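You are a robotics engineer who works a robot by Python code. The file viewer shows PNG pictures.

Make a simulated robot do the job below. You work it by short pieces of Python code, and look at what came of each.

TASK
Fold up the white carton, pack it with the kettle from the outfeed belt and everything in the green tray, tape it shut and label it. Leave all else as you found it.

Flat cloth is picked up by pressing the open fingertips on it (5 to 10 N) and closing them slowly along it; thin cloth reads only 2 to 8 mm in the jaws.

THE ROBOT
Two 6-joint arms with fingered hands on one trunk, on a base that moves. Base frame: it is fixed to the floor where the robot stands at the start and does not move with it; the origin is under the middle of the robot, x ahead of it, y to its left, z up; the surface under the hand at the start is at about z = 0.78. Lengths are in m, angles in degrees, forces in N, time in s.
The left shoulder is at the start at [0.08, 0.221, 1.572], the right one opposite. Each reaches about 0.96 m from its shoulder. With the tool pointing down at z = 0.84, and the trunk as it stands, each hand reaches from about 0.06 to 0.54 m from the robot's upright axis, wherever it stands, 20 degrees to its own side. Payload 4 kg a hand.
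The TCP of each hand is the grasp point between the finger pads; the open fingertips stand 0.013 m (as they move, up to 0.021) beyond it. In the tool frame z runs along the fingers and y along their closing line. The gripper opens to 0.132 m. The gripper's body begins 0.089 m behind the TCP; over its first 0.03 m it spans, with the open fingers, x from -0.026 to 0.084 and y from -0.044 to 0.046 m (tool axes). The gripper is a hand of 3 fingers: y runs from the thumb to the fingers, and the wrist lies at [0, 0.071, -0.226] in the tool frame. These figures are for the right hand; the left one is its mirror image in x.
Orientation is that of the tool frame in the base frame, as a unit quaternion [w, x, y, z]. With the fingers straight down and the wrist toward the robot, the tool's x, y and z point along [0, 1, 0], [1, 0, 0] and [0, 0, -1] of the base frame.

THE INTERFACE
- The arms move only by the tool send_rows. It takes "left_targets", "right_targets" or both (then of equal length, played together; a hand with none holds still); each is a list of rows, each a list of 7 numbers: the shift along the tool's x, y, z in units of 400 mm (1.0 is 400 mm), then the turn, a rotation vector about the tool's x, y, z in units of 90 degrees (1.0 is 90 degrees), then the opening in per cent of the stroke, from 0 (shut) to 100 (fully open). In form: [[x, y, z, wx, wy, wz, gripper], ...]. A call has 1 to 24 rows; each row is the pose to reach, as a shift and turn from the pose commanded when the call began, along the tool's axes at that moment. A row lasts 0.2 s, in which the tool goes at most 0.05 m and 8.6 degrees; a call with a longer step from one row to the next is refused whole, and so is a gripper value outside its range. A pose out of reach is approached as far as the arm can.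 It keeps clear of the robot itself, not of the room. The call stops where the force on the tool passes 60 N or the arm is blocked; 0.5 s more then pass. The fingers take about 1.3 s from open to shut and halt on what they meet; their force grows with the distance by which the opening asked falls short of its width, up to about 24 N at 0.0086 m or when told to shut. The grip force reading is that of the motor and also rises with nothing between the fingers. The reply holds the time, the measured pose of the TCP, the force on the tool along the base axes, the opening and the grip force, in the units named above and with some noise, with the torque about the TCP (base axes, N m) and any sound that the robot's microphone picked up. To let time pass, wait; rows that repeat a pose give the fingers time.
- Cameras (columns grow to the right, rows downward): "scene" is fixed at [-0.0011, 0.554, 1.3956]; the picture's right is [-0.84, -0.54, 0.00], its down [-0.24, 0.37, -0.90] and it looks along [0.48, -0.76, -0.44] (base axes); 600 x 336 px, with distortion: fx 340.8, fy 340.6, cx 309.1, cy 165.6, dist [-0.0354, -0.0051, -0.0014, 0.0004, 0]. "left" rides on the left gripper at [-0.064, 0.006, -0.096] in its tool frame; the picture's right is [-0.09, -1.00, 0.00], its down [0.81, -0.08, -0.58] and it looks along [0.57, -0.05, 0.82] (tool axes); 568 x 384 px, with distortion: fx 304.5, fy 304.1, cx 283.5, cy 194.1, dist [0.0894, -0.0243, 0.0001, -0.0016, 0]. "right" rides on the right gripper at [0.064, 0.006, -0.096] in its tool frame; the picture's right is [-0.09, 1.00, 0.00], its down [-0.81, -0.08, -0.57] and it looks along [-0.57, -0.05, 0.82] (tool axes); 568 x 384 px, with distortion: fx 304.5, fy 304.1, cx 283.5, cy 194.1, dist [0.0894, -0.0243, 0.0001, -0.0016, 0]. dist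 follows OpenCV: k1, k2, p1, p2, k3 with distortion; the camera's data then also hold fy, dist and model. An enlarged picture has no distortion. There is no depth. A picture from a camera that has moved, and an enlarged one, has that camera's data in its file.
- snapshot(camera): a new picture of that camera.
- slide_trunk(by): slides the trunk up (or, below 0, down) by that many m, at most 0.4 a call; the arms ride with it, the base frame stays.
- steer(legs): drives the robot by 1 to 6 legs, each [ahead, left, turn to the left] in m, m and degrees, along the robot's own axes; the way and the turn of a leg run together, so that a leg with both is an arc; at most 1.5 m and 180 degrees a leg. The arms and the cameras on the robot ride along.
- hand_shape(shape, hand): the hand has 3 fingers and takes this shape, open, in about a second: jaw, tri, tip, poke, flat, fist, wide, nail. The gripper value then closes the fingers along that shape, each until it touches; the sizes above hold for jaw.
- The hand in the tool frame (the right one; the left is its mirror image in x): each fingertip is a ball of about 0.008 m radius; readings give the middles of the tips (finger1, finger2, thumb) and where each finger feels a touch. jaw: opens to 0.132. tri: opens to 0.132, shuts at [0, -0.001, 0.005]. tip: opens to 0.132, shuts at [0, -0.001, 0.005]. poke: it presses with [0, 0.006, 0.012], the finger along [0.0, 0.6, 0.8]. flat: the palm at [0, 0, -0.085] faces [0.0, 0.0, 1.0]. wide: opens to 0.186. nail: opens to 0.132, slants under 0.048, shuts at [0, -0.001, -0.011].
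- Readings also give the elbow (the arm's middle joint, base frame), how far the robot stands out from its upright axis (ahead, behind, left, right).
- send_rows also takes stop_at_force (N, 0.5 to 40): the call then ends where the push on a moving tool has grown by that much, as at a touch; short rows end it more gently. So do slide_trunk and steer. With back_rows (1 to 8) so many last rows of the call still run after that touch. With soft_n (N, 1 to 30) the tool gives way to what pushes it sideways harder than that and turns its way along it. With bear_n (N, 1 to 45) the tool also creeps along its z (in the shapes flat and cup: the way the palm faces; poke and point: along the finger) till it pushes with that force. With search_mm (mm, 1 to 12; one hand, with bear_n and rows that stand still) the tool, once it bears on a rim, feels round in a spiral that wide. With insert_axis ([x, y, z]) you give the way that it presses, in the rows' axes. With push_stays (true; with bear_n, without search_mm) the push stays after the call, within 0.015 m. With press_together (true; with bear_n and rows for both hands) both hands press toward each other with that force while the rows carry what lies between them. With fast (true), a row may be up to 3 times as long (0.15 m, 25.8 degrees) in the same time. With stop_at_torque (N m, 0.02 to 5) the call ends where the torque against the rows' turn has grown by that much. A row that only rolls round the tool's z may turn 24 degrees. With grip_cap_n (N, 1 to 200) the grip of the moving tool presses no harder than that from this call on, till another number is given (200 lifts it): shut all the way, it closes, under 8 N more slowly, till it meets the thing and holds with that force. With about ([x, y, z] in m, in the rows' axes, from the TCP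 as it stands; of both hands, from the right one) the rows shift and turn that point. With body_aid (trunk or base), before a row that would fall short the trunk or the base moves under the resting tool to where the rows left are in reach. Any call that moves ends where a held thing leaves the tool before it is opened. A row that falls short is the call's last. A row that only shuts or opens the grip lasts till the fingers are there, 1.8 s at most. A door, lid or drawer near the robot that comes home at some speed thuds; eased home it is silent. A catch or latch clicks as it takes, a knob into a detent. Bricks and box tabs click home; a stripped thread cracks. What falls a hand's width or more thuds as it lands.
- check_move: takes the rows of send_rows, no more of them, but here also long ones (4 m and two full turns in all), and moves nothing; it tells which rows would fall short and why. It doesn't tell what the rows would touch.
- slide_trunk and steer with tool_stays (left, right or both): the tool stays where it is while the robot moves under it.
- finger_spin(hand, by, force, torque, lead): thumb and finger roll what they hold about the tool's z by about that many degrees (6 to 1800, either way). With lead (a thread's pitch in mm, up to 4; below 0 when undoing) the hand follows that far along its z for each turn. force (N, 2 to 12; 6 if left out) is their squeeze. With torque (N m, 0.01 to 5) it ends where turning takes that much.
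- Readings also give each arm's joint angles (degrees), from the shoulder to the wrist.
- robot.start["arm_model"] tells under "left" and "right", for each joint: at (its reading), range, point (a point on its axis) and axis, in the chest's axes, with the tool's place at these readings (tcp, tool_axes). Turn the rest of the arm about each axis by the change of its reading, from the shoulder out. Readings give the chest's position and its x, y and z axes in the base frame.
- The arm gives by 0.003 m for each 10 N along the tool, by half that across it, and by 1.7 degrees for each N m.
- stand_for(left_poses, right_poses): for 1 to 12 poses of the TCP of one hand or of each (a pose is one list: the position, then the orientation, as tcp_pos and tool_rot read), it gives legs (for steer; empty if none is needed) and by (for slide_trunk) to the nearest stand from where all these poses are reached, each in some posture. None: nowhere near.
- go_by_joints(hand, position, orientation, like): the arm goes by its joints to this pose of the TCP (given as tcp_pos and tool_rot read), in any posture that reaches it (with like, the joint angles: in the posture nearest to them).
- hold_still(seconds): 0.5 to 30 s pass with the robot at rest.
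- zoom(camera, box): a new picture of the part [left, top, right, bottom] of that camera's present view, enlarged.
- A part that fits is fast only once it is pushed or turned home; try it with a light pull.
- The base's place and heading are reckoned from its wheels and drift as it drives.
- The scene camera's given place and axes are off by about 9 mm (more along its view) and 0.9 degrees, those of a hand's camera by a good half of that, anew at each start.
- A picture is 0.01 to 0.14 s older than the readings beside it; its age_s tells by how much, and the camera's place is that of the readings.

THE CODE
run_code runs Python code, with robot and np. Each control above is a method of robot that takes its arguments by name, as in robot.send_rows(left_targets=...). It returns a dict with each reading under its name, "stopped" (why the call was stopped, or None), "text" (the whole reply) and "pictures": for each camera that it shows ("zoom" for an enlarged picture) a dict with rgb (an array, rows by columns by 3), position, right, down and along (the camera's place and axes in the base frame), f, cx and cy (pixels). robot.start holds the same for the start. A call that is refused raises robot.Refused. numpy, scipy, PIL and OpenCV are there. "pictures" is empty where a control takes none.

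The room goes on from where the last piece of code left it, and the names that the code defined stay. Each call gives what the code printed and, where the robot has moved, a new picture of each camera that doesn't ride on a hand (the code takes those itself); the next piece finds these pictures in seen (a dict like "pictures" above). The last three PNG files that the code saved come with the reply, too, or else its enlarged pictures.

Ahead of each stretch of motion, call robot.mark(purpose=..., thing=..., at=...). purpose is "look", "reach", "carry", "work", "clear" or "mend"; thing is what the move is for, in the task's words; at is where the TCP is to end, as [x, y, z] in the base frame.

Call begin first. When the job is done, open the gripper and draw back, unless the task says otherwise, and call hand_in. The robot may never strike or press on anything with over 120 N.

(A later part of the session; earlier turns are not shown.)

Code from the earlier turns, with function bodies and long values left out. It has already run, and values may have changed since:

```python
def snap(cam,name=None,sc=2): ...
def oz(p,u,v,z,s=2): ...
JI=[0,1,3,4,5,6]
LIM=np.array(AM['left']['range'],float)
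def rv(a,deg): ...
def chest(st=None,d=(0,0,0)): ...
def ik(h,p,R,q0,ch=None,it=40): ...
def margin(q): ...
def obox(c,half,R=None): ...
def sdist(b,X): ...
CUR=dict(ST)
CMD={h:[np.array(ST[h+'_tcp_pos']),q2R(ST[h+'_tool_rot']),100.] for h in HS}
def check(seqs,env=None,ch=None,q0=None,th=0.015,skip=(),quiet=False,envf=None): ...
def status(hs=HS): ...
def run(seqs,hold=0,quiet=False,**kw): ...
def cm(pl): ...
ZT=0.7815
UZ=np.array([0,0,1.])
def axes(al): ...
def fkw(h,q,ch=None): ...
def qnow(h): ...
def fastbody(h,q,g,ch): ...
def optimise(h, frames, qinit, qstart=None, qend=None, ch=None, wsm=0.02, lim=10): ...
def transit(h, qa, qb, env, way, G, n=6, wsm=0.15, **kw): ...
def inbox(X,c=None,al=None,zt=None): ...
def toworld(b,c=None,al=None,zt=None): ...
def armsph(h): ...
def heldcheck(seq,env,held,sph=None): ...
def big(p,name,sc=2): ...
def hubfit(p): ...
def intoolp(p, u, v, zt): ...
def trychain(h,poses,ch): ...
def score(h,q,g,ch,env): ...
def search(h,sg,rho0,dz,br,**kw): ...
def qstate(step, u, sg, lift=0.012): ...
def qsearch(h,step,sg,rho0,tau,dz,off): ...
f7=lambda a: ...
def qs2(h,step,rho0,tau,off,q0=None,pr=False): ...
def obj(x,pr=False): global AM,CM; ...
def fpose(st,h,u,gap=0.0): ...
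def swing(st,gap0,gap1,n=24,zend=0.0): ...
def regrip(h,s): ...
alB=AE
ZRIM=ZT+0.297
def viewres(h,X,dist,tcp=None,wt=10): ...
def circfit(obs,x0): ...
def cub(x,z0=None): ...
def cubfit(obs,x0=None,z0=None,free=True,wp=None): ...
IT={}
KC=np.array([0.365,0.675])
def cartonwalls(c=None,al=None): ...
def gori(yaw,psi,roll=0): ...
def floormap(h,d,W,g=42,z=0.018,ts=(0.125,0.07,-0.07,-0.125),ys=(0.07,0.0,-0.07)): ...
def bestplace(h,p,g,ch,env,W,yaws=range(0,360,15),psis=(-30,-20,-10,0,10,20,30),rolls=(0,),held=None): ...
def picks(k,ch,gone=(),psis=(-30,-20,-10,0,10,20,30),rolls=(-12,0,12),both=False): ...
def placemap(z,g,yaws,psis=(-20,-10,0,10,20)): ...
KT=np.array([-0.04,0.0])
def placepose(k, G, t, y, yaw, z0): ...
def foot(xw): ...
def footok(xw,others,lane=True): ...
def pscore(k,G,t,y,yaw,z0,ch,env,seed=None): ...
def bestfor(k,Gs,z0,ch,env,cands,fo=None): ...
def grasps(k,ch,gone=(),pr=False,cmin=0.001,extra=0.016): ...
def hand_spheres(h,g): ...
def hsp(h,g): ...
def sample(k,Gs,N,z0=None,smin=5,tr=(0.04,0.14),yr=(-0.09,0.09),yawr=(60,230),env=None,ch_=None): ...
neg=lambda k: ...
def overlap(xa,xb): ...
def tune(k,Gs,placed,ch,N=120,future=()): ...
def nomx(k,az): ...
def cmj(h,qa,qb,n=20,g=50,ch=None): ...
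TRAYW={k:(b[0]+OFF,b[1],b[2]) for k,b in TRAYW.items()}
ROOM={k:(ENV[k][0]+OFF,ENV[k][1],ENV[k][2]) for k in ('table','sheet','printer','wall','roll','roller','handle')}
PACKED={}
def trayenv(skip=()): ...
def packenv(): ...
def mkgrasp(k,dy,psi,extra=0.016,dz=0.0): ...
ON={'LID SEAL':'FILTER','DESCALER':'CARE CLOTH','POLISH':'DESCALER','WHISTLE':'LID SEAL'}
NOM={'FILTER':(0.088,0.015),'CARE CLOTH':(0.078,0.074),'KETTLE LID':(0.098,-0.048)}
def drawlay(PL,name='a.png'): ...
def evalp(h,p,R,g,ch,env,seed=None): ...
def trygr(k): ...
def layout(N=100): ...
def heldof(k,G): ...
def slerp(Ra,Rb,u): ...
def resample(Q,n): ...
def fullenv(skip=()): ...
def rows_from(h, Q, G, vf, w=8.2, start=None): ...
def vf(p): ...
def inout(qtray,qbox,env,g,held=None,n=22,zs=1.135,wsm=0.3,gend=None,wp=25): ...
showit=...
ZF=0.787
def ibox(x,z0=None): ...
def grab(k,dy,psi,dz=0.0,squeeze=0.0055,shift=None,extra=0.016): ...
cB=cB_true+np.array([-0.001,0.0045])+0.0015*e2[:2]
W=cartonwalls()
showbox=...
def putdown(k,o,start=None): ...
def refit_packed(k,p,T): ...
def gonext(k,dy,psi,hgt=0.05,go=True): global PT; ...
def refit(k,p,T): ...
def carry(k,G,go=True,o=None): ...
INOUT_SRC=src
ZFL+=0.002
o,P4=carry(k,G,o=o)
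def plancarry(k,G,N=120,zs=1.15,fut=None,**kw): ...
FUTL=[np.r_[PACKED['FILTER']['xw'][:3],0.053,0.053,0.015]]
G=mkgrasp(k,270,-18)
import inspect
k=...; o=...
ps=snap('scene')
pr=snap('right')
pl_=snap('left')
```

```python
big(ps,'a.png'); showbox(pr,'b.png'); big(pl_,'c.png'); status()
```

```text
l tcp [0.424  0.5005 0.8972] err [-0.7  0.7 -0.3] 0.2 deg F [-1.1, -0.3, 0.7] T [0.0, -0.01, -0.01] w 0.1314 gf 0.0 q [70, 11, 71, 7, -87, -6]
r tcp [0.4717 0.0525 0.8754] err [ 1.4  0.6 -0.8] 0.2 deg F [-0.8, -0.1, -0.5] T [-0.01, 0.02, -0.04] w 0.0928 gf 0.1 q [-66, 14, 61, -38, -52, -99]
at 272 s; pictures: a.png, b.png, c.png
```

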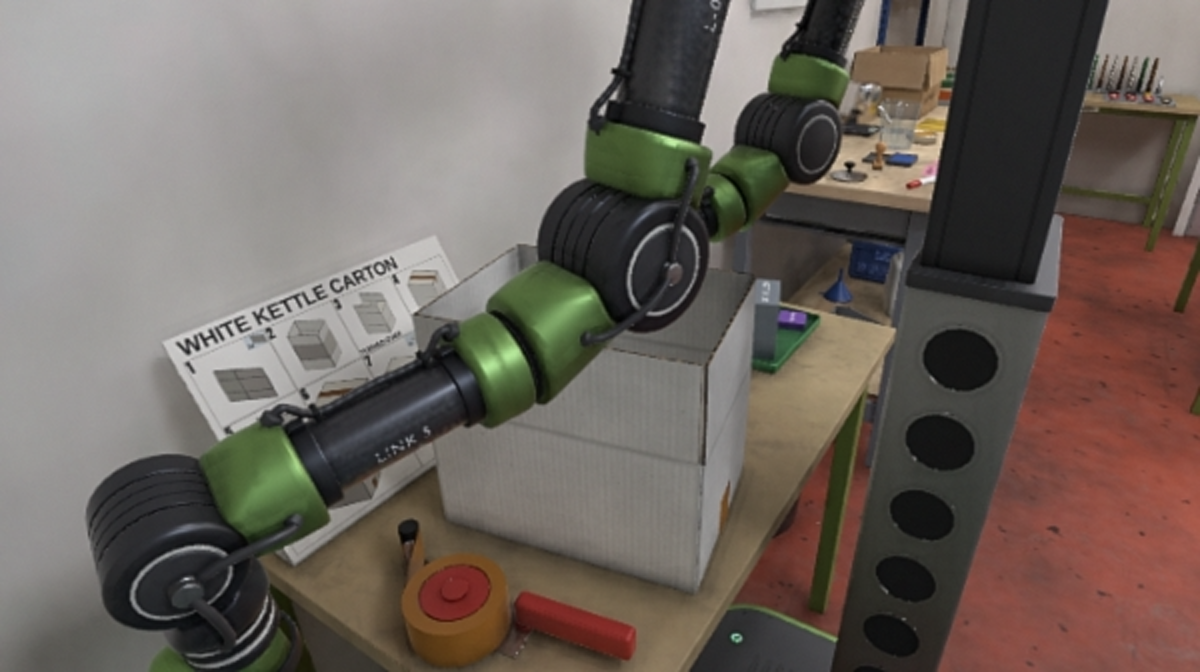

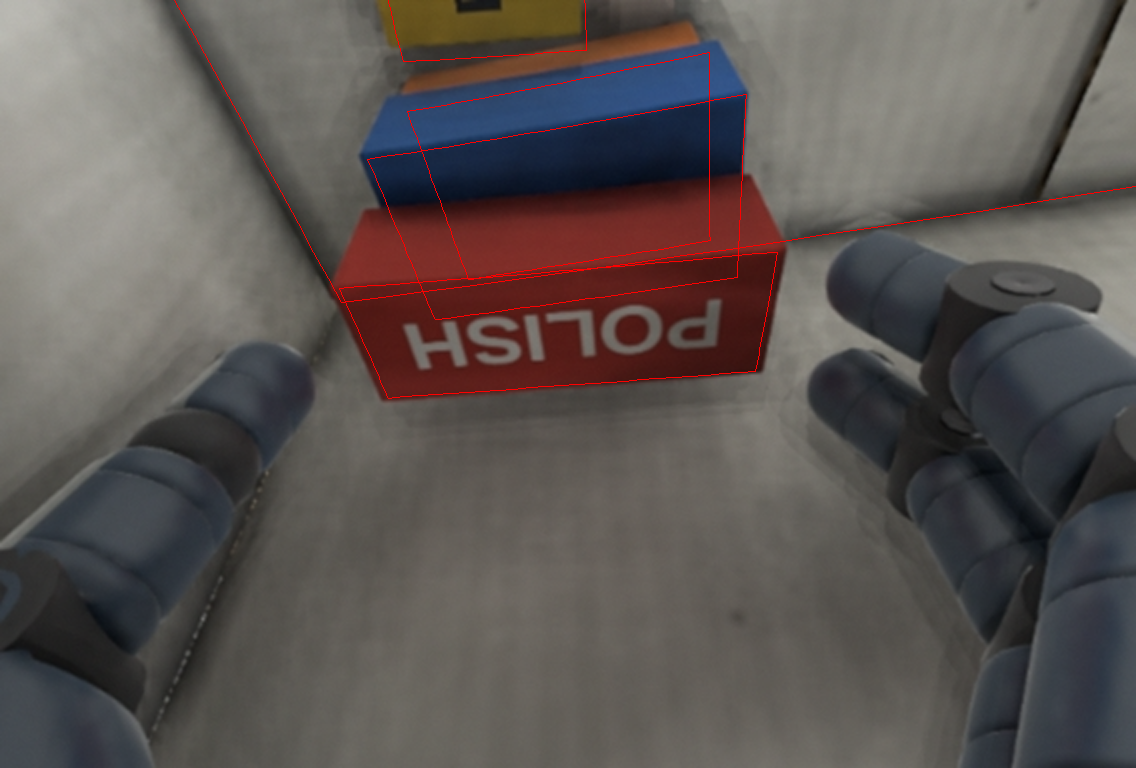

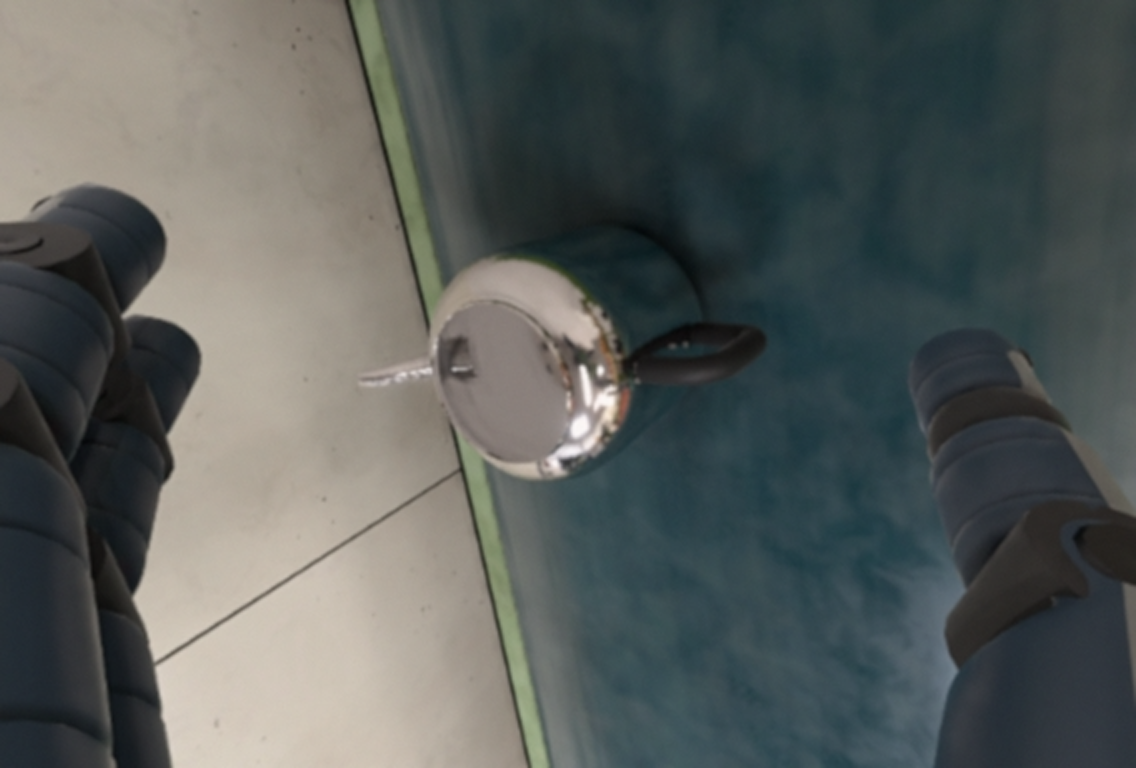

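```python
import time
k='KETTLE LID'
res={}
for psi in (-18,-10,0):
    G=mkgrasp(k,270,psi); 
    o=tune(k,[G],dict(PACKED),chest(CUR),150,FUTL)
    res[psi]=(G,o)
    print(psi,'G m',round(G['m'],1),'c',round(G['c'],3),G['q'][JI].round(),'place',round(o['s'],1),round(o['t'],3),round(o['y'],3),round(o['yaw']),o['q'][JI].round())
```

```text
-18 G m 11.9 c 0.069 [  12.  -25.   99.  -33. -103.  -24.] place 9.6 0.097 -0.043 84 [ -62.   17.   57.  -33. -102.  -24.]
-10 G m 10.8 c 0.069 [  19.  -22.   99.  -31. -104.  -35.] place 8.7 0.1 -0.044 85 [ -59.   20.   54.  -30. -102.  -31.]
0 G m 7.9 c 0.068 [  26.  -19.   97.  -29. -107.  -47.] place 7.9 0.098 -0.043 87 [ -56.   25.   47.  -26. -103.  -40.]
at 272 s; pictures: none, as the robot has not moved
```

```python
G,o=res[-18]; G['gh']=(G['w']-0.0065)/0.132*100
ch=chest(CUR); pp,Rp,_=placepose(k,G,o['t'],o['y'],o['yaw'],o['z0']); print(inbox(pp)[0],pp)
HD=heldof(k,G); env=fullenv([k]); sph=armsph('left')
def lidclear(q,g,env=env,HD=HD):
    t,R,A,r,n=fastbody('right',q,g,chest(CUR)); X=t+HD[0]@R.T
    d1={j:(sdist(b,A)-r).min() for j,b in env.items()}; d2={j:(sdist(b,X)-HD[1]).min() for j,b in env.items()}
    a=min(d1,key=d1.get); b=min(d2,key=d2.get); da=(np.linalg.norm(A[:,None]-sph[0][None],axis=-1)-r[:,None]-sph[1][None]).min()
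    return a,round(d1[a],3),b,round(d2[b],3),round(da,3)
q=o['q']
for z,t_,y_ in [(pp[2]+0.02,0.095,-0.043),(0.94,0.08,-0.04),(1.0,0.06,-0.03),(1.06,0.05,-0.02),(1.12,0.05,-0.02),(1.18,0.05,-0.02),(1.205,0.05,-0.04),(1.21,0.05,-0.10),(1.21,0.05,-0.16)]:
    p=toworld([t_,y_,z],zt=0); q,e=ik('right',p,Rp,q,ch); print(round(z,3),q[JI].round(),round(e,4),round(margin(q),1),lidclear(q,G['gh']))
```

```text
[ 0.0952 -0.0432 -0.1965] [ 0.505 -0.06   0.88 ]
0.9 [ -62.   15.   63.  -34. -105.  -26.] 0.0 9.9 ('wR', np.float64(0.015), 'FILTER', np.float64(0.003), np.float64(0.102))
0.94 [ -64.   12.   74.  -35. -113.  -30.] 0.0 2.3 ('wR', np.float64(0.018), 'wF', np.float64(0.022), np.float64(0.074))
1.0 [ -67.   11.   86.  -37. -123.  -34.] 0.0001 -7.8 ('wR', np.float64(0.028), 'wF', np.float64(0.042), np.float64(0.04))
1.06 [ -69.   12.   94.  -41. -131.  -40.] 0.0001 -16.4 ('wR', np.float64(0.043), 'wF', np.float64(0.052), np.float64(0.035))
1.12 [ -69.   15.  101.  -47. -138.  -49.] 0.0001 -23.2 ('wR', np.float64(0.065), 'wF', np.float64(0.052), np.float64(0.048))
1.18 [ -68.   18.  107.  -56. -144.  -61.] 0.0001 -28.9 ('wN', np.float64(0.108), 'wF', np.float64(0.054), np.float64(0.049))
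1.205 [ -67.   18.  112.  -62. -146.  -69.] 0.0 -30.5 ('wN', np.float64(0.108), 'wR', np.float64(0.056), np.float64(0.061))
1.21 [ -62.   12.  121.  -66. -144.  -78.] 0.0001 -28.9 ('wN', np.float64(0.116), 'wR', np.float64(0.04), np.float64(0.1))
1.21 [ -56.    6.  129.  -67. -141.  -84.] 0.0001 -25.8 ('column', np.float64(0.114), 'wR', np.float64(0.043), np.float64(0.148))
at 272 s; pictures: none, as the robot has not moved
```

```python
def thickwalls(th=0.08,up=0.005,c=None):
    c=cB if c is None else c; a,b=axes(alB); R=rv(UZ,alB); zc=(ZT+ZRIM+up)/2; hz=(ZRIM+up-ZT)/2; c3=np.r_[c,zc]; h_=th/2
    return {'wF':obox(c3+a*(0.1625+h_),[h_,0.113+th,hz],R),'wN':obox(c3-a*(0.1625+h_),[h_,0.113+th,hz],R),'wL':obox(c3+b*(0.113+h_),[0.1625+th,h_,hz],R),'wR':obox(c3-b*(0.113+h_),[0.1625+th,h_,hz],R)}
def solidcarton(up=0.005,c=None):
    c=cB if c is None else c; return {'carton':obox(np.r_[c,(ZT+ZRIM+up)/2],[0.1665,0.117,(ZRIM+up-ZT)/2],rv(UZ,alB))}
def inout2(h,qa,qtop,qb,g,held,envo,nout=12,nin=10,wsm=0.3,wp=8,mheld=0.033,sph=None,ch=None,Pout=None,lim=8,resx=None,c=None):
    ch=ch or chest(CUR); pa=fkw(h,qa,ch)[0]; pt=fkw(h,qtop,ch)[0]; pb=fkw(h,qb,ch)[0]; Qi=[]; fr=[]
    for i in range(1,nout+1):
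        u=i/nout; q=qa*(1-u)+qtop*u; P=pa+(pt-pa)*np.array([u**1.6,u**1.6,1-(1-min(1,u*1.25))**1.6]) if Pout is None else Pout(u); Qi.append(ik(h,P,fkw(h,q,ch)[1],q,ch)[0]); deep=np.clip((i-0.5)/3,0.25,1)
        fr.append(dict(g=g,env={**envo,**solidcarton(c=c)},res=lambda t,R,P=P:np.r_[(t-P)*wp,resx(t,R) if resx else []],mtip=0.03*deep,mf=0.028*deep,m=0.028*deep,marm=0.03*deep,held=held,mheld=mheld*deep))
    for i in range(1,nin+1):
        u=i/(nin+1); q=qtop*(1-u)+qb*u; P=pt+(pb-pt)*np.array([u**3,u**3,u]); Qi.append(ik(h,P,fkw(h,q,ch)[1],q,ch)[0]); deep=np.clip((nin+1-i-0.5)/3,0.25,1)
        fr.append(dict(g=g,env={**envo,**thickwalls(c=c)},res=lambda t,R,P=P:np.r_[(t-P)*np.array([wp,wp,wp*4]),resx(t,R) if resx else []],mtip=0.03*deep,mf=0.028*deep,m=0.028*deep,marm=0.03*deep,held=held,mheld=mheld*deep))
    if sph is not None:
        for F in fr: F['sph']=sph
    Q,cst=optimise(h,fr,Qi,qa,qb,ch=ch,wsm=wsm,lim=lim); return [qa]+Q+[qb],cst
envo={j:b for j,b in fullenv([k]).items() if j not in W}
qa=ik('right',G['p']+UZ*0.03,G['R'],G['q'],ch)[0]; qb=ik('right',pp+UZ*0.02,Rp,o['q'],ch)[0]
Rt=rv(axes(alB)[1],-35)@Rp; qtop,e=ik('right',toworld([0.04,-0.02,1.21],zt=0),Rt,np.array([-60,10,0,120,-60,-110,-60.]),ch); print(qtop[JI].round(),e)
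t0=time.time(); Q,cst=inout2('right',qa,qtop,qb,G['gh'],HD,envo,sph=sph); print(cst,time.time()-t0)
def tiltof(R,R0): return np.degrees(np.arccos(np.clip((R@R0.T@UZ)[2],-1,1)))
for q in Q:
    t_,R_=fkw('right',q); print(inbox(t_,zt=0)[0].round(3),q[JI].round(),round(tiltof(R_,G['R'])),lidclear(q,G['gh']))
```

```text
[ -83.    9.  112.  -75. -132.  -39.] 5.08614097947559e-05
124.31504247484699 8.882860660552979
[-0.125 -0.486  0.906] [  12.  -26.  106.  -34. -107.  -26.] 0 ('column', np.float64(0.013), 't0', np.float64(0.022), np.float64(0.338))
[-0.09  -0.488  0.924] [   5.  -25.  107.  -37. -107.  -27.] 4 ('column', np.float64(0.028), 't0', np.float64(0.033), np.float64(0.341))
[-0.053 -0.483  0.944] [  -1.  -24.  109.  -40. -107.  -28.] 8 ('column', np.float64(0.042), 't0', np.float64(0.046), np.float64(0.343))
[-0.015 -0.47   0.966] [  -8.  -22.  110.  -43. -107.  -28.] 12 ('column', np.float64(0.056), 't0', np.float64(0.064), np.float64(0.346))
[ 0.023 -0.45   0.989] [ -14.  -21.  112.  -46. -107.  -28.] 16 ('column', np.float64(0.069), 'label', np.float64(0.073), np.float64(0.347))
[ 0.06  -0.422  1.015] [ -21.  -19.  114.  -49. -107.  -28.] 20 ('column', np.float64(0.08), 'label', np.float64(0.061), np.float64(0.348))
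[ 0.094 -0.386  1.043] [ -28.  -17.  115.  -51. -107.  -28.] 25 ('column', np.float64(0.089), 'label', np.float64(0.075), np.float64(0.324))
[ 0.122 -0.344  1.072] [ -34.  -14.  117.  -54. -107.  -27.] 29 ('column', np.float64(0.096), 'label', np.float64(0.092), np.float64(0.291))
[ 0.146 -0.295  1.104] [ -40.  -12.  118.  -55. -107.  -26.] 34 ('column', np.float64(0.101), 'label', np.float64(0.117), np.float64(0.258))
[ 0.162 -0.242  1.137] [ -47.   -9.  119.  -57. -106.  -25.] 40 ('wR', np.float64(0.08), 'wF', np.float64(0.08), np.float64(0.225))
[ 0.172 -0.187  1.172] [ -52.   -6.  120.  -58. -105.  -23.] 45 ('wR', np.float64(0.076), 'wF', np.float64(0.035), np.float64(0.192))
[ 0.17  -0.126  1.203] [ -58.   -3.  121.  -58. -104.  -22.] 50 ('wR', np.float64(0.095), 'wF', np.float64(0.036), np.float64(0.151))
[ 0.152 -0.068  1.216] [ -64.   -2.  122.  -56. -103.  -22.] 51 ('column', np.float64(0.099), 'wF', np.float64(0.038), np.float64(0.114))
[ 0.116 -0.017  1.204] [ -70.   -1.  121.  -52. -104.  -25.] 48 ('column', np.float64(0.096), 'wF', np.float64(0.036), np.float64(0.083))
[0.079 0.015 1.177] [ -74.   -1.  119.  -49. -106.  -27.] 42 ('column', np.float64(0.094), 'wL', np.float64(0.035), np.float64(0.064))
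[0.043 0.017 1.106] [ -76.   -2.  114.  -44. -107.  -30.] 31 ('wL', np.float64(0.063), 'wF', np.float64(0.032), np.float64(0.068))
[0.045 0.02  1.078] [ -76.   -1.  108.  -42. -107.  -30.] 27 ('wL', np.float64(0.056), 'wF', np.float64(0.033), np.float64(0.06))
[0.047 0.023 1.051] [ -75.    1.  103.  -41. -107.  -29.] 24 ('wL', np.float64(0.052), 'wF', np.float64(0.033), np.float64(0.048))
[0.051 0.023 1.023] [ -74.    3.   97.  -39. -107.  -29.] 20 ('wL', np.float64(0.049), 'wF', np.float64(0.033), np.float64(0.036))
[0.055 0.014 0.992] [ -72.    5.   90.  -38. -107.  -29.] 15 ('wR', np.float64(0.054), 'wF', np.float64(0.033), np.float64(0.035))
[0.065 0.006 0.968] [ -70.    8.   84.  -37. -107.  -28.] 11 ('wR', np.float64(0.046), 'wF', np.float64(0.027), np.float64(0.039))
[ 0.079 -0.007  0.946] [ -68.   11.   77.  -36. -107.  -27.] 8 ('wR', np.float64(0.039), 'wF', np.float64(0.016), np.float64(0.053))
[ 0.089 -0.024  0.923] [ -65.   13.   70.  -35. -106.  -27.] 4 ('wR', np.float64(0.032), 'wF', np.float64(0.008), np.float64(0.076))
[ 0.095 -0.043  0.9  ] [ -62.   15.   63.  -34. -105.  -26.] 0 ('wR', np.float64(0.015), 'FILTER', np.float64(0.003), np.float64(0.102))
at 272 s; pictures: none, as the robot has not moved
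```

```python
upt=G['R'].T@UZ
def resx(t,R): v=R@upt; return v[:2]*7
t0=time.time(); Q,cst=inout2('right',qa,qtop,qb,G['gh'],HD,envo,sph=sph,resx=resx,wsm=0.25,wp=10,lim=7,nout=12,nin=11); print(cst,time.time()-t0)
for q in Q:
    t_,R_=fkw('right',q); print(inbox(t_,zt=0)[0].round(3),q[JI].round(),round(tiltof(R_,G['R'])),[x if isinstance(x,str) else float(x) for x in lidclear(q,G['gh'])])
```

```text
93.63140314987663 10.937817335128784
[-0.125 -0.486  0.906] [  12.  -26.  106.  -34. -107.  -26.] 0 ['column', 0.013, 't0', 0.022, 0.338]
[-0.09  -0.481  0.926] [   6.  -25.  108.  -36. -108.  -33.] 0 ['column', 0.026, 't0', 0.033, 0.34]
[-0.056 -0.469  0.947] [   1.  -23.  111.  -39. -108.  -40.] 1 ['column', 0.039, 't0', 0.053, 0.342]
[-0.021 -0.451  0.968] [  -5.  -21.  113.  -41. -108.  -47.] 1 ['column', 0.052, 't0', 0.074, 0.344]
[ 0.012 -0.427  0.991] [ -11.  -19.  115.  -42. -108.  -54.] 1 ['column', 0.064, 'label', 0.069, 0.346]
[ 0.044 -0.396  1.015] [ -16.  -17.  118.  -44. -108.  -61.] 1 ['column', 0.076, 'label', 0.059, 0.346]
[ 0.072 -0.359  1.041] [ -22.  -14.  120.  -45. -108.  -68.] 1 ['column', 0.086, 'label', 0.072, 0.346]
[ 0.096 -0.317  1.068] [ -28.  -11.  121.  -45. -108.  -75.] 0 ['column', 0.095, 'label', 0.096, 0.323]
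[ 0.115 -0.273  1.096] [ -33.   -7.  123.  -46. -108.  -81.] 0 ['column', 0.103, 'label', 0.125, 0.292]
[ 0.131 -0.228  1.128] [ -39.   -3.  124.  -47. -108.  -87.] 2 ['wR', 0.085, 'wF', 0.075, 0.259]
[ 0.144 -0.185  1.166] [ -44.    2.  125.  -49. -108.  -92.] 5 ['wR', 0.081, 'wF', 0.033, 0.227]
[ 0.153 -0.12   1.215] [ -50.    7.  126.  -48. -108.  -95.] 9 ['wR', 0.119, 'wR', 0.037, 0.183]
[ 0.134 -0.07   1.215] [ -55.    9.  124.  -47. -108.  -96.] 8 ['column', 0.122, 'wR', 0.038, 0.145]
[ 0.111 -0.027  1.203] [ -60.   10.  122.  -45. -108.  -94.] 7 ['column', 0.115, 'wF', 0.037, 0.111]
[ 0.073 -0.005  1.154] [ -64.    8.  117.  -42. -108.  -93.] 3 ['wF', 0.09, 'wF', 0.033, 0.086]
[0.07  0.002 1.128] [ -66.    8.  112.  -44. -108.  -86.] 2 ['wF', 0.076, 'wF', 0.033, 0.074]
[0.069 0.008 1.102] [ -67.    8.  107.  -44. -108.  -80.] 2 ['wF', 0.069, 'wF', 0.033, 0.069]
[0.068 0.012 1.076] [ -68.    8.  102.  -44. -108.  -73.] 2 ['wL', 0.061, 'wF', 0.033, 0.06]
[0.067 0.014 1.049] [ -69.    9.   97.  -43. -108.  -67.] 2 ['wL', 0.054, 'wF', 0.033, 0.044]
[0.066 0.012 1.022] [ -69.    9.   92.  -42. -108.  -60.] 2 ['wL', 0.051, 'wF', 0.033, 0.035]
[0.066 0.007 0.994] [ -68.   10.   87.  -41. -108.  -54.] 2 ['wL', 0.055, 'wF', 0.033, 0.035]
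[ 0.072 -0.002  0.97 ] [ -67.   11.   81.  -39. -108.  -47.] 2 ['wR', 0.052, 'wF', 0.027, 0.043]
[ 0.084 -0.013  0.948] [ -66.   13.   75.  -38. -107.  -40.] 1 ['wR', 0.041, 'wF', 0.017, 0.059]
[ 0.091 -0.027  0.924] [ -64.   14.   69.  -36. -106.  -33.] 0 ['wR', 0.029, 'wF', 0.012, 0.08]
[ 0.095 -0.043  0.9  ] [ -62.   15.   63.  -34. -105.  -26.] 0 ['wR', 0.015, 'FILTER', 0.003, 0.102]
at 272 s; pictures: none, as the robot has not moved
```

```python
gonext('KETTLE LID',270,-18,hgt=0.04,go=False)
```

```text
right 25 rows; margin (np.float64(6.6), 'J6', 24) ikerr 0.0001 dq 9 end [12, -26, 108, -34, -108, -27] {'wF': (0.018, 'thumb', 0), 'column': (0.012, 'elbow', 24), 'KETTLE LID': (0.014, 'tip', 23)}
at 272 s; pictures: none, as the robot has not moved
```

```python
P1=gonext('KETTLE LID',270,-18,hgt=0.04)
```

```text
right 25 rows; margin (np.float64(6.6), 'J6', 24) ikerr 0.0001 dq 9 end [12, -26, 108, -34, -108, -27] {'wF': (0.018, 'thumb', 0), 'column': (0.012, 'elbow', 24), 'KETTLE LID': (0.014, 'tip', 23)}
  >> stops so far: 1, the hardest at 62 N
t 279.5
r tcp [ 0.3642 -0.535   0.9151] err [-1.  -0.3 -1.4] 0.3 deg F [0.3, -0.1, -0.2] T [0.02, -0.02, 0.0] w 0.0707 gf 0.0 q [11, -27, 108, -34, -108, -26]
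at 279 s; pictures: scene, b.png, a.png
```

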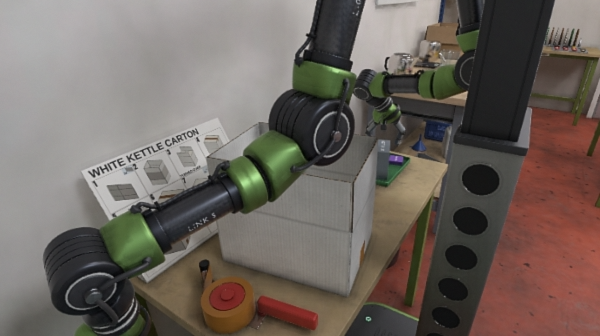

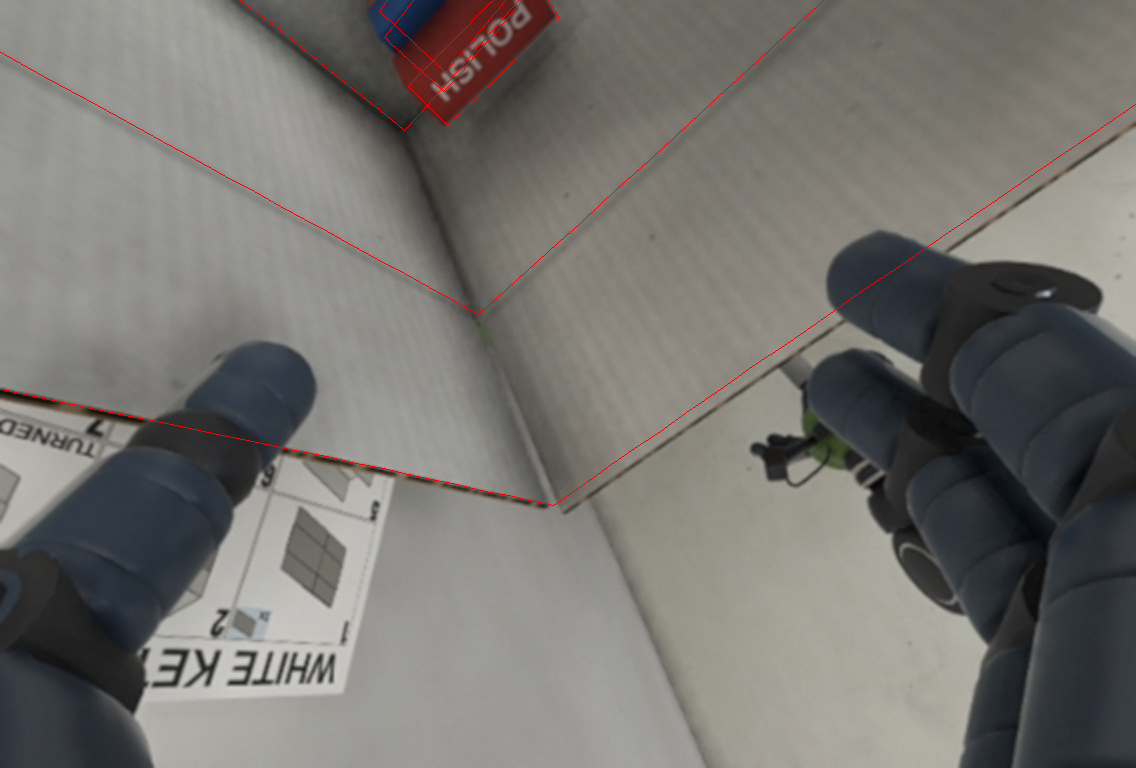

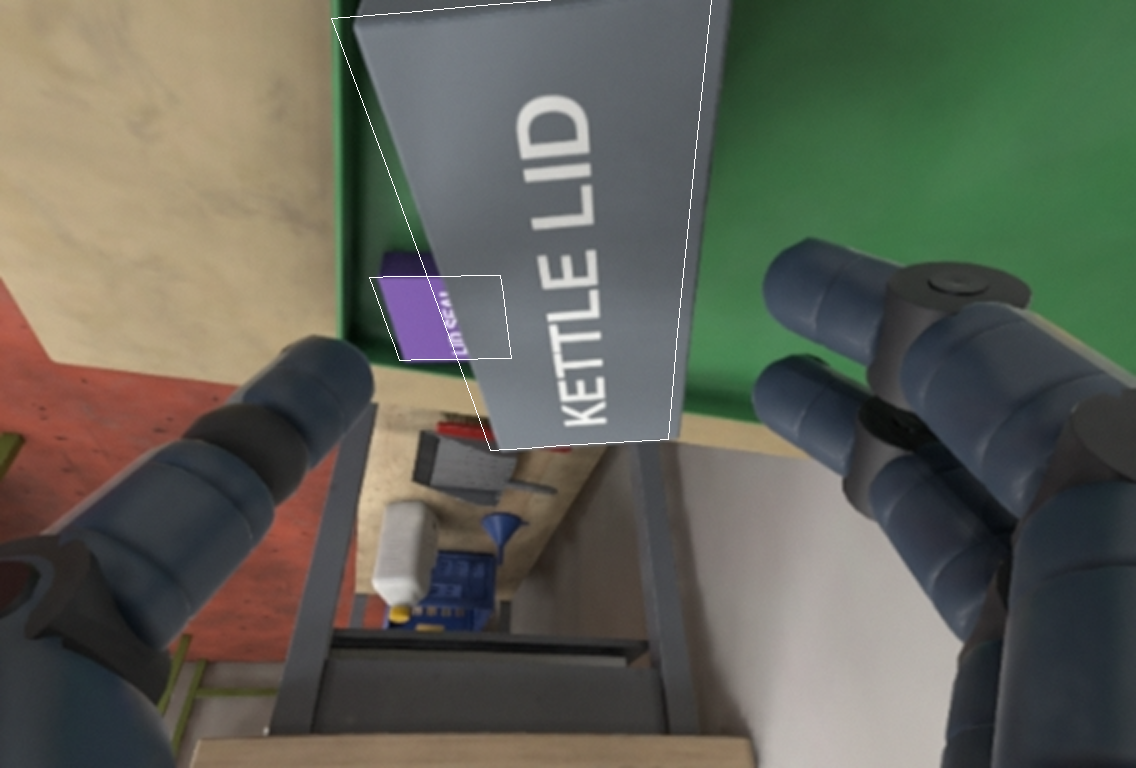

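```python
k='KETTLE LID'
refit(k,P1,[(357,27),(499,450),(680,438)])
G=grab(k,270,-18,squeeze=0.0075)
print(CUR['right_grip_force'],G['w'],G['gh'],[ (a,b) for a,b in CUR.items() if 'touch' in a.lower()])
P2=snap('right','a.png')
```

```text
KETTLE LID shift [0.0028 0.0006] 0.1
  >> left_mean force: [0.02, -0.03, 0.3]
  >> right_mean force: [-0.22, -0.17, -0.37]
  >> right_touch: [[0.0121, 0.0248, 0.0045], [-0.0121, 0.0249, 0.0048], [-0.0013, -0.024, 0.0045]]
  >> stops so far: 1, the hardest at 62 N
t 282.0
r tcp [ 0.3678 -0.5333  0.8747] err [-0.2  0.8 -1.8] 0.2 deg F [-1.1, -0.8, 0.0] T [0.02, 0.02, 0.03] w 0.0451 gf 10.8 q [11, -25, 99, -33, -103, -22]
10.8 0.0492 31.590909090909093 [('left_touch', [None, [0.0162, 0.0488, 0.0141], [0.005, -0.0518, 0.0127]]), ('right_touch', [[0.0121, 0.0248, 0.0045], [-0.0121, 0.0249, 0.0048], [-0.0013, -0.024, 0.0045]])]
at 282 s; pictures: scene, a.png
```

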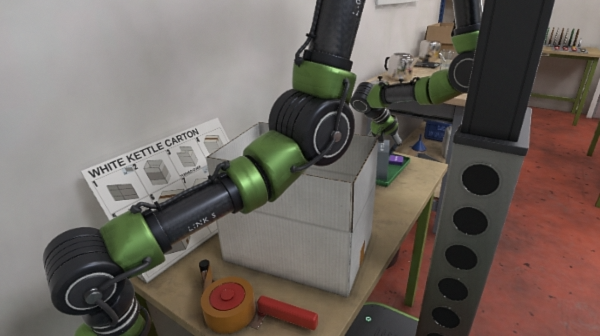

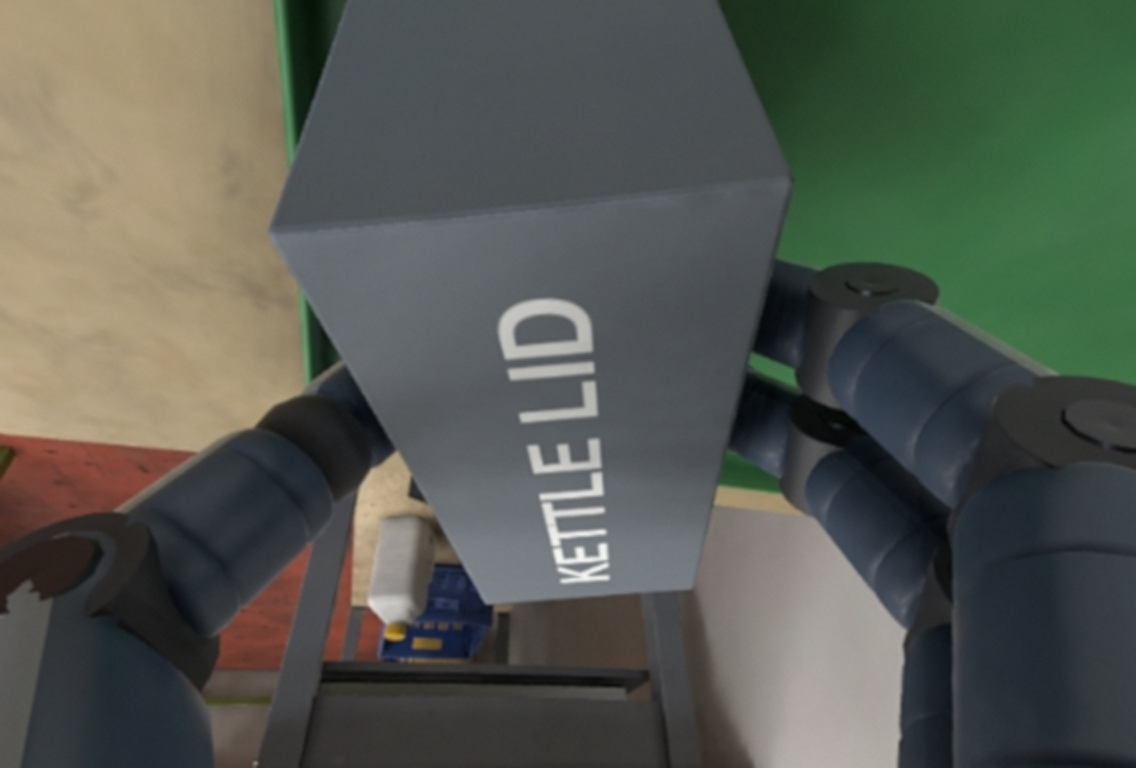

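```python
refit(k,P2,[(272,233),(790,178),(692,588),(485,602)])
Pc=np.array([oz(P2,u,v,ZF+IT[k][5]) for u,v in [(272,233),(790,178),(692,588),(485,602)]]); print(np.linalg.norm(Pc-np.roll(Pc,1,0),axis=1))
def plancarry2(k,G,N=150,fut=(),zs=1.21,zv=0.035,tw=7,gh=None,o=None,**kw):
    ch=chest(CUR); o=o or tune(k,[G],dict(PACKED),ch,N,fut); gh=gh or G['gh']
    print('place',round(o['s'],1),round(o['t'],3),round(o['y'],3),round(o['yaw']),o['q'][JI].round().astype(int).tolist())
    pp,Rp,_=placepose(k,G,o['t'],o['y'],o['yaw'],o['z0']); o['p'],o['R']=pp,Rp; o['HD']=HD=heldof(k,G); env=fullenv([k]); envo={j:b for j,b in env.items() if j not in W}
    qa=ik('right',G['p']+UZ*0.03,G['R'],G['q'],ch)[0]; qb=ik('right',pp+UZ*zv,Rp,o['q'],ch)[0]
    qtop=ik('right',toworld([0.10,-0.04,zs],zt=0),fkw('right',np.array([-58,10,0,122,-46,-108,-95.]))[1],np.array([-58,10,0,122,-46,-108,-95.]),ch)[0]; upt=G['R'].T@UZ
    Q,cst=inout2('right',qa,qtop,qb,gh,HD,envo,sph=armsph('left'),resx=lambda t,R:(R@upt)[:2]*tw,wsm=0.25,wp=10,lim=7,nout=12,nin=11,**kw); o['Q']=Q
    dzv=max(0,G['p'][2]-0.806)
    seq=[(G['p']+UZ*0.006,G['R'],gh),(G['p']+UZ*0.03,G['R'],gh)]+rows_from('right',Q,gh,lambda p:vf(p-UZ*dzv))
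    seq[-1]=(pp+UZ*zv,Rp,gh); seq+=[(pp+UZ*z,Rp,gh) for z in ([0.02] if zv>0.025 else [])+[0.009,0.002]]
    check({'right':seq},env=env,th=0.025,q0={'right':G['q']}); heldcheck(seq[2:-2],{j:b for j,b in env.items() if j in W or j in IT or j in TRAYW},HD)
    print('tilt',max(round(tiltof(s[1],G['R'])) for s in seq))
    ins=[i for i,s in enumerate(seq) if inbox(s[0])[0][1]>-0.05]; o['seq']=seq; o['cut']=ins[0]+1; return o
o=plancarry2(k,G,200,FUTL,gh=G['gh']-1.5)
for i,s in enumerate(o['seq']): print(i,inbox(s[0],zt=0)[0].round(3),end='; ')
```

```text
KETTLE LID shift [ 0.001  -0.0017] 0.1
[0.1132 0.0489 0.1118 0.0501]
place 9.3 0.096 -0.044 83 [-62, 17, 56, -33, -102, -23]
right 32 rows; margin (np.float64(6.8), 'J6', 28) ikerr 0.0001 dq 9 end [-62, 17, 57, -33, -103, -23] {'column': (0.016, 'elbow', 1), 'wR': (0.015, 'thumb', 31), 'wL': (0.025, 'wrist', 31)}
arms 0.042 ('elbow/wrist', 24)
held {'wF': (0.006, 26), 'wN': (0.165, 21), 'wL': (0.057, 20), 'wR': (0.033, 13), 'WHISTLE': (0.152, 4), 'LID SEAL': (0.051, 0), 'CARE CLOTH': (0.061, 27), 'FILTER': (0.003, 27), 'DESCALER': (0.046, 24), 'POLISH': (0.034, 23), 't0': (0.029, 0), 't1': (0.102, 0), 't2': (0.2, 5), 't3': (0.052, 0)}
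tilt 7
0 [-0.122 -0.486  0.883]; 1 [-0.122 -0.486  0.907]; 2 [-0.099 -0.484  0.92 ]; 3 [-0.072 -0.478  0.936]; 4 [-0.046 -0.468  0.953]; 5 [-0.019 -0.455  0.971]; 6 [ 0.006 -0.438  0.99 ]; 7 [ 0.031 -0.418  1.009]; 8 [ 0.053 -0.393  1.029]; 9 [ 0.074 -0.366  1.049]; 10 [ 0.092 -0.335  1.07 ]; 11 [ 0.108 -0.301  1.093]; 12 [ 0.121 -0.264  1.117]; 13 [ 0.132 -0.226  1.143]; 14 [ 0.14  -0.189  1.171]; 15 [ 0.146 -0.154  1.201]; 16 [ 0.139 -0.111  1.214]; 17 [ 0.121 -0.068  1.21 ]; 18 [ 0.096 -0.036  1.189]; 19 [ 0.073 -0.025  1.156]; 20 [ 0.07  -0.013  1.122]; 21 [ 0.067 -0.004  1.089]; 22 [0.065 0.002 1.056]; 23 [0.065 0.004 1.024]; 24 [0.066 0.001 0.994]; 25 [ 0.076 -0.008  0.97 ]; 26 [ 0.086 -0.019  0.95 ]; 27 [ 0.092 -0.032  0.931]; 28 [ 0.093 -0.044  0.915]; 29 [ 0.093 -0.044  0.9  ]; 30 [ 0.093 -0.044  0.889]; 31 [ 0.093 -0.044  0.882];
at 282 s; pictures: none, as the robot has not moved
```

```python
o,P4=carry(k,G,o=o)
```

```text
rows 32 19
  >> right_touch: [[0.0112, 0.0253, 0.0056], [-0.0121, 0.0251, 0.0044], [-0.0002, -0.0236, 0.0037]]
  >> stops so far: 1, the hardest at 62 N
t 290.1
r tcp [ 0.5028 -0.0611  0.8823] err [-0.   0.2  0.3] 0.3 deg F [-0.8, 0.2, -1.4] T [-0.01, 0.0, 0.0] w 0.0451 gf 14.2 q [-63, 17, 58, -33, -103, -22]
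force at the place [-0.8  0.2 -1.4]
at 292 s; pictures: scene, a.png
```

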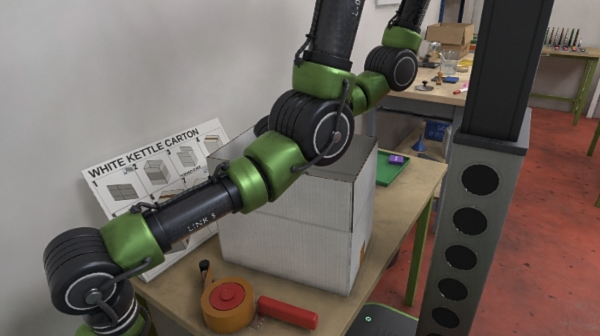

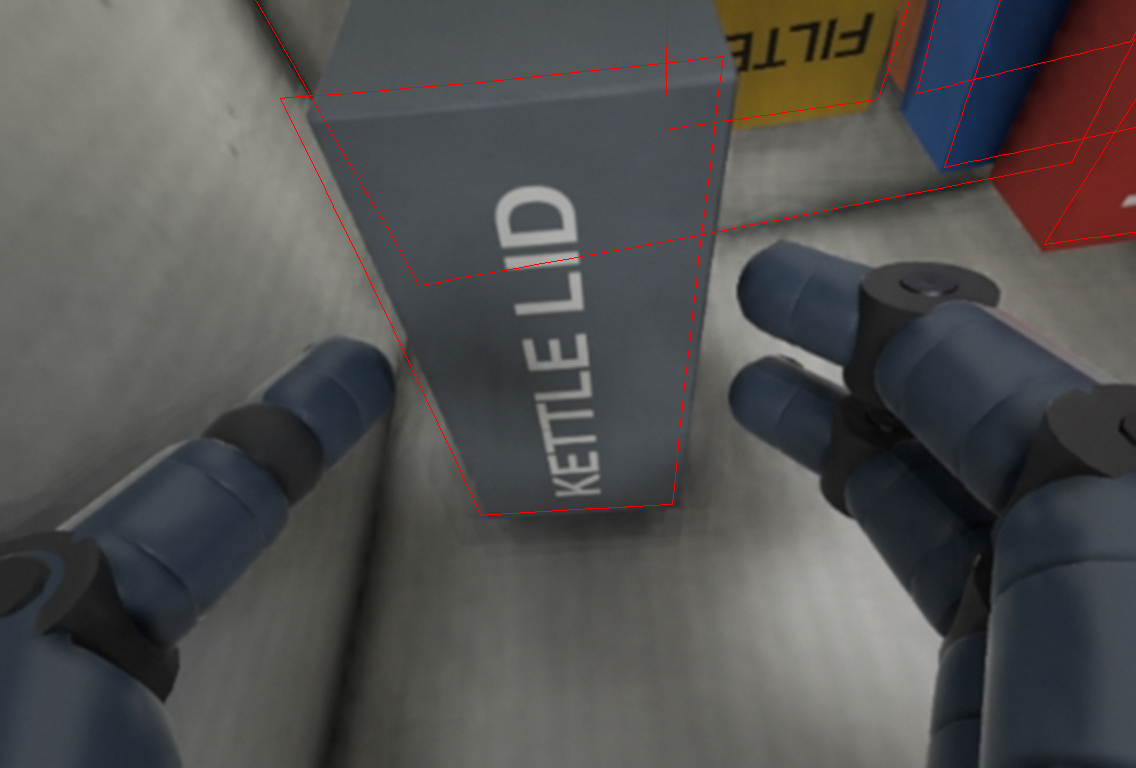

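```python
refit_packed(k,P4,[(310,118),(738,75),(678,505),(481,516)])
# update the LID SEAL from the last tray picture
Pc=np.array([oz(P1,u,v,ZF+0.015) for u,v in [(381,278),(411,360)]]); print(Pc, cub(IT['LID SEAL'])[0])
print(TRAYW)
k='LID SEAL'
for psi in (-10,0,5,12):
    G=mkgrasp(k,270,psi); o=tune(k,[G],dict(PACKED),chest(CUR),120,[])
    print(psi,'G m',round(G['m'],1),'c',round(G['c'],3),G['q'][JI].round(),'place',round(o['s'],1),round(o['t'],3),round(o['y'],3),round(o['yaw']),o['q'][JI].round())
```

```text
KETTLE LID shift [0.0013 0.0014 0.    ] now [ 0.0979 -0.0429]
[[ 0.3172 -0.6307  0.802 ]
 [ 0.3307 -0.6801  0.802 ]] [[ 0.3129 -0.6312  0.802 ]
 [ 0.3628 -0.6184  0.802 ]
 [ 0.3757 -0.6688  0.802 ]
 [ 0.3258 -0.6816  0.802 ]]
{'t0': (array([ 0.517, -0.461,  0.792]), array([0.215, 0.004, 0.01 ]), array([[ 0.9995,  0.0332,  0.    ],
       [-0.0332,  0.9995,  0.    ],
       [ 0.    ,  0.    ,  1.    ]])), 't1': (array([ 0.512, -0.697,  0.792]), array([0.215, 0.004, 0.01 ]), array([[ 0.9995,  0.0332,  0.    ],
       [-0.0332,  0.9995,  0.    ],
       [ 0.    ,  0.    ,  1.    ]])), 't2': (array([ 0.73 , -0.587,  0.792]), array([0.004, 0.12 , 0.01 ]), array([[ 0.9995,  0.0332,  0.    ],
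       [-0.0332,  0.9995,  0.    ],
       [ 0.    ,  0.    ,  1.    ]])), 't3': (array([ 0.2995, -0.575 ,  0.792 ]), array([0.002, 0.12 , 0.008]), array([[ 0.9995,  0.0332,  0.    ],
       [-0.0332,  0.9995,  0.    ],
       [ 0.    ,  0.    ,  1.    ]]))}
-10 G m 30.8 c -0.003 [ 45. -11.  78. -39. -84. -46.] place -16.6 0.097 0.014 173 [-59.  11.  58. -41. -45. -97.]
0 G m 26.6 c -0.004 [ 49.  -6.  73. -35. -88. -56.] place 1.8 0.086 0.015 174 [-63.  17.  50. -44. -53. -98.]
5 G m 24.2 c -0.003 [ 51.  -3.  70. -34. -91. -60.] place 8.6 0.088 0.017 179 [ -64.   20.   46.  -45.  -53. -103.]
12 G m 21.3 c -0.002 [ 53.   1.  65. -32. -94. -66.] place 2.5 0.093 0.017 182 [ -66.   26.   35.  -49.  -54. -103.]
at 292 s; pictures: none, as the robot has not moved
```

```python
IT[k][:2]+=np.array([0.003,0.001])
def gonext2(k,dy,psi,hgt=0.05,go=True,up=0.02,extra=0.016):
    G=mkgrasp(k,dy,psi,extra=extra); ch=chest(CUR); pre=(G['p']+UZ*hgt,G['R'],min(100,G['g']+5)); qpre=ik('right',pre[0],pre[1],G['q'],ch)[0]
    env=fullenv(); p0,R0,g0=CMD['right']; q0=ik('right',p0+UZ*up,R0,qnow('right'),ch)[0]; Q,Gs=inout(qpre,q0,env,g0,gend=pre[2])
    def vo(p):
        b=inbox(p)[0]
        if abs(b[0])<0.19 and abs(b[1])<0.14: return float(np.interp(p[2],[0.80,0.86,0.95,1.08,1.12],[0.015,0.028,0.04,0.04,0.048]))
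        return float(np.interp(p[2],[0.82,0.87,0.92],[0.015,0.035,0.048]))
    seq=([(p0+UZ*up,R0,g0)] if up else [])+rows_from('right',Q[::-1],Gs[::-1],vo); seq[-1]=pre
    check({'right':seq},env=env,th=0.02)
    if not go: return seq
    if cm({'right':seq}):
        robot.mark(purpose='reach',thing=k+' box in the green tray',at=[float(x) for x in G['p']]); n=len(seq)
        if n>24:
            c=[i for i,s in enumerate(seq) if s[0][2]>1.10]; c=max(n-24,min(24,c[0]+1)); r=run({'right':seq[:c]},quiet=True)
            global PT; PT=snap('right'); showbox(PT,'b.png')
            if r['stopped']: return None
            r=run({'right':seq[c:]})
        else: r=run({'right':seq})
        p=snap('right'); showit(p,'a.png'); return p
seq=gonext2(k,270,5,go=False)
for i,s in enumerate(seq): print(i,inbox(s[0],zt=0)[0].round(3),round(s[2]),end='; ')
```

```text
right 30 rows; margin (np.float64(5.7), 'J6', 0) ikerr 0.0000 dq 10 end [50, -6, 83, -34, -99, -65] {'wR': (0.011, 'thumb', 0), 'KETTLE LID': (0.01, 'tip', 0)}
0 [ 0.093 -0.044  0.92 ] 48; 1 [ 0.093 -0.022  0.935] 48; 2 [ 0.087 -0.005  0.955] 48; 3 [0.082 0.01  0.981] 48; 4 [0.079 0.021 1.01 ] 48; 5 [0.079 0.025 1.046] 48; 6 [0.084 0.016 1.083] 48; 7 [ 0.094 -0.014  1.112] 48; 8 [ 0.107 -0.053  1.134] 48; 9 [ 0.113 -0.097  1.136] 48; 10 [ 0.113 -0.143  1.128] 48; 11 [ 0.107 -0.187  1.116] 48; 12 [ 0.086 -0.22   1.09 ] 48; 13 [ 0.064 -0.255  1.068] 48; 14 [ 0.041 -0.29   1.046] 48; 15 [ 0.018 -0.325  1.026] 48; 16 [ 0.002 -0.358  1.012] 50; 17 [-0.008 -0.385  1.001] 51; 18 [-0.017 -0.41   0.991] 51; 19 [-0.027 -0.432  0.981] 52; 20 [-0.039 -0.453  0.97 ] 53; 21 [-0.053 -0.472  0.958] 54; 22 [-0.068 -0.488  0.946] 54; 23 [-0.084 -0.503  0.934] 55; 24 [-0.1   -0.516  0.92 ] 56; 25 [-0.116 -0.53   0.906] 56; 26 [-0.128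 -0.545  0.892] 56; 27 [-0.14  -0.561  0.879] 56; 28 [-0.15  -0.579  0.867] 56; 29 [-0.162 -0.596  0.856] 56;
at 292 s; pictures: none, as the robot has not moved
```

```python
P1=gonext2(k,270,5)
```

```text
right 30 rows; margin (np.float64(5.7), 'J6', 0) ikerr 0.0000 dq 10 end [50, -6, 83, -34, -99, -65] {'wR': (0.011, 'thumb', 0), 'KETTLE LID': (0.01, 'tip', 0)}
  >> stops so far: 1, the hardest at 62 N
t 299.9
r tcp [ 0.3472 -0.649   0.8555] err [-0.2  0.4 -0.5] 0.4 deg F [-0.4, -0.2, -1.6] T [0.04, 0.01, 0.04] w 0.0717 gf 0.0 q [50, -7, 83, -34, -98, -65]
at 300 s; pictures: scene, b.png, a.png
```

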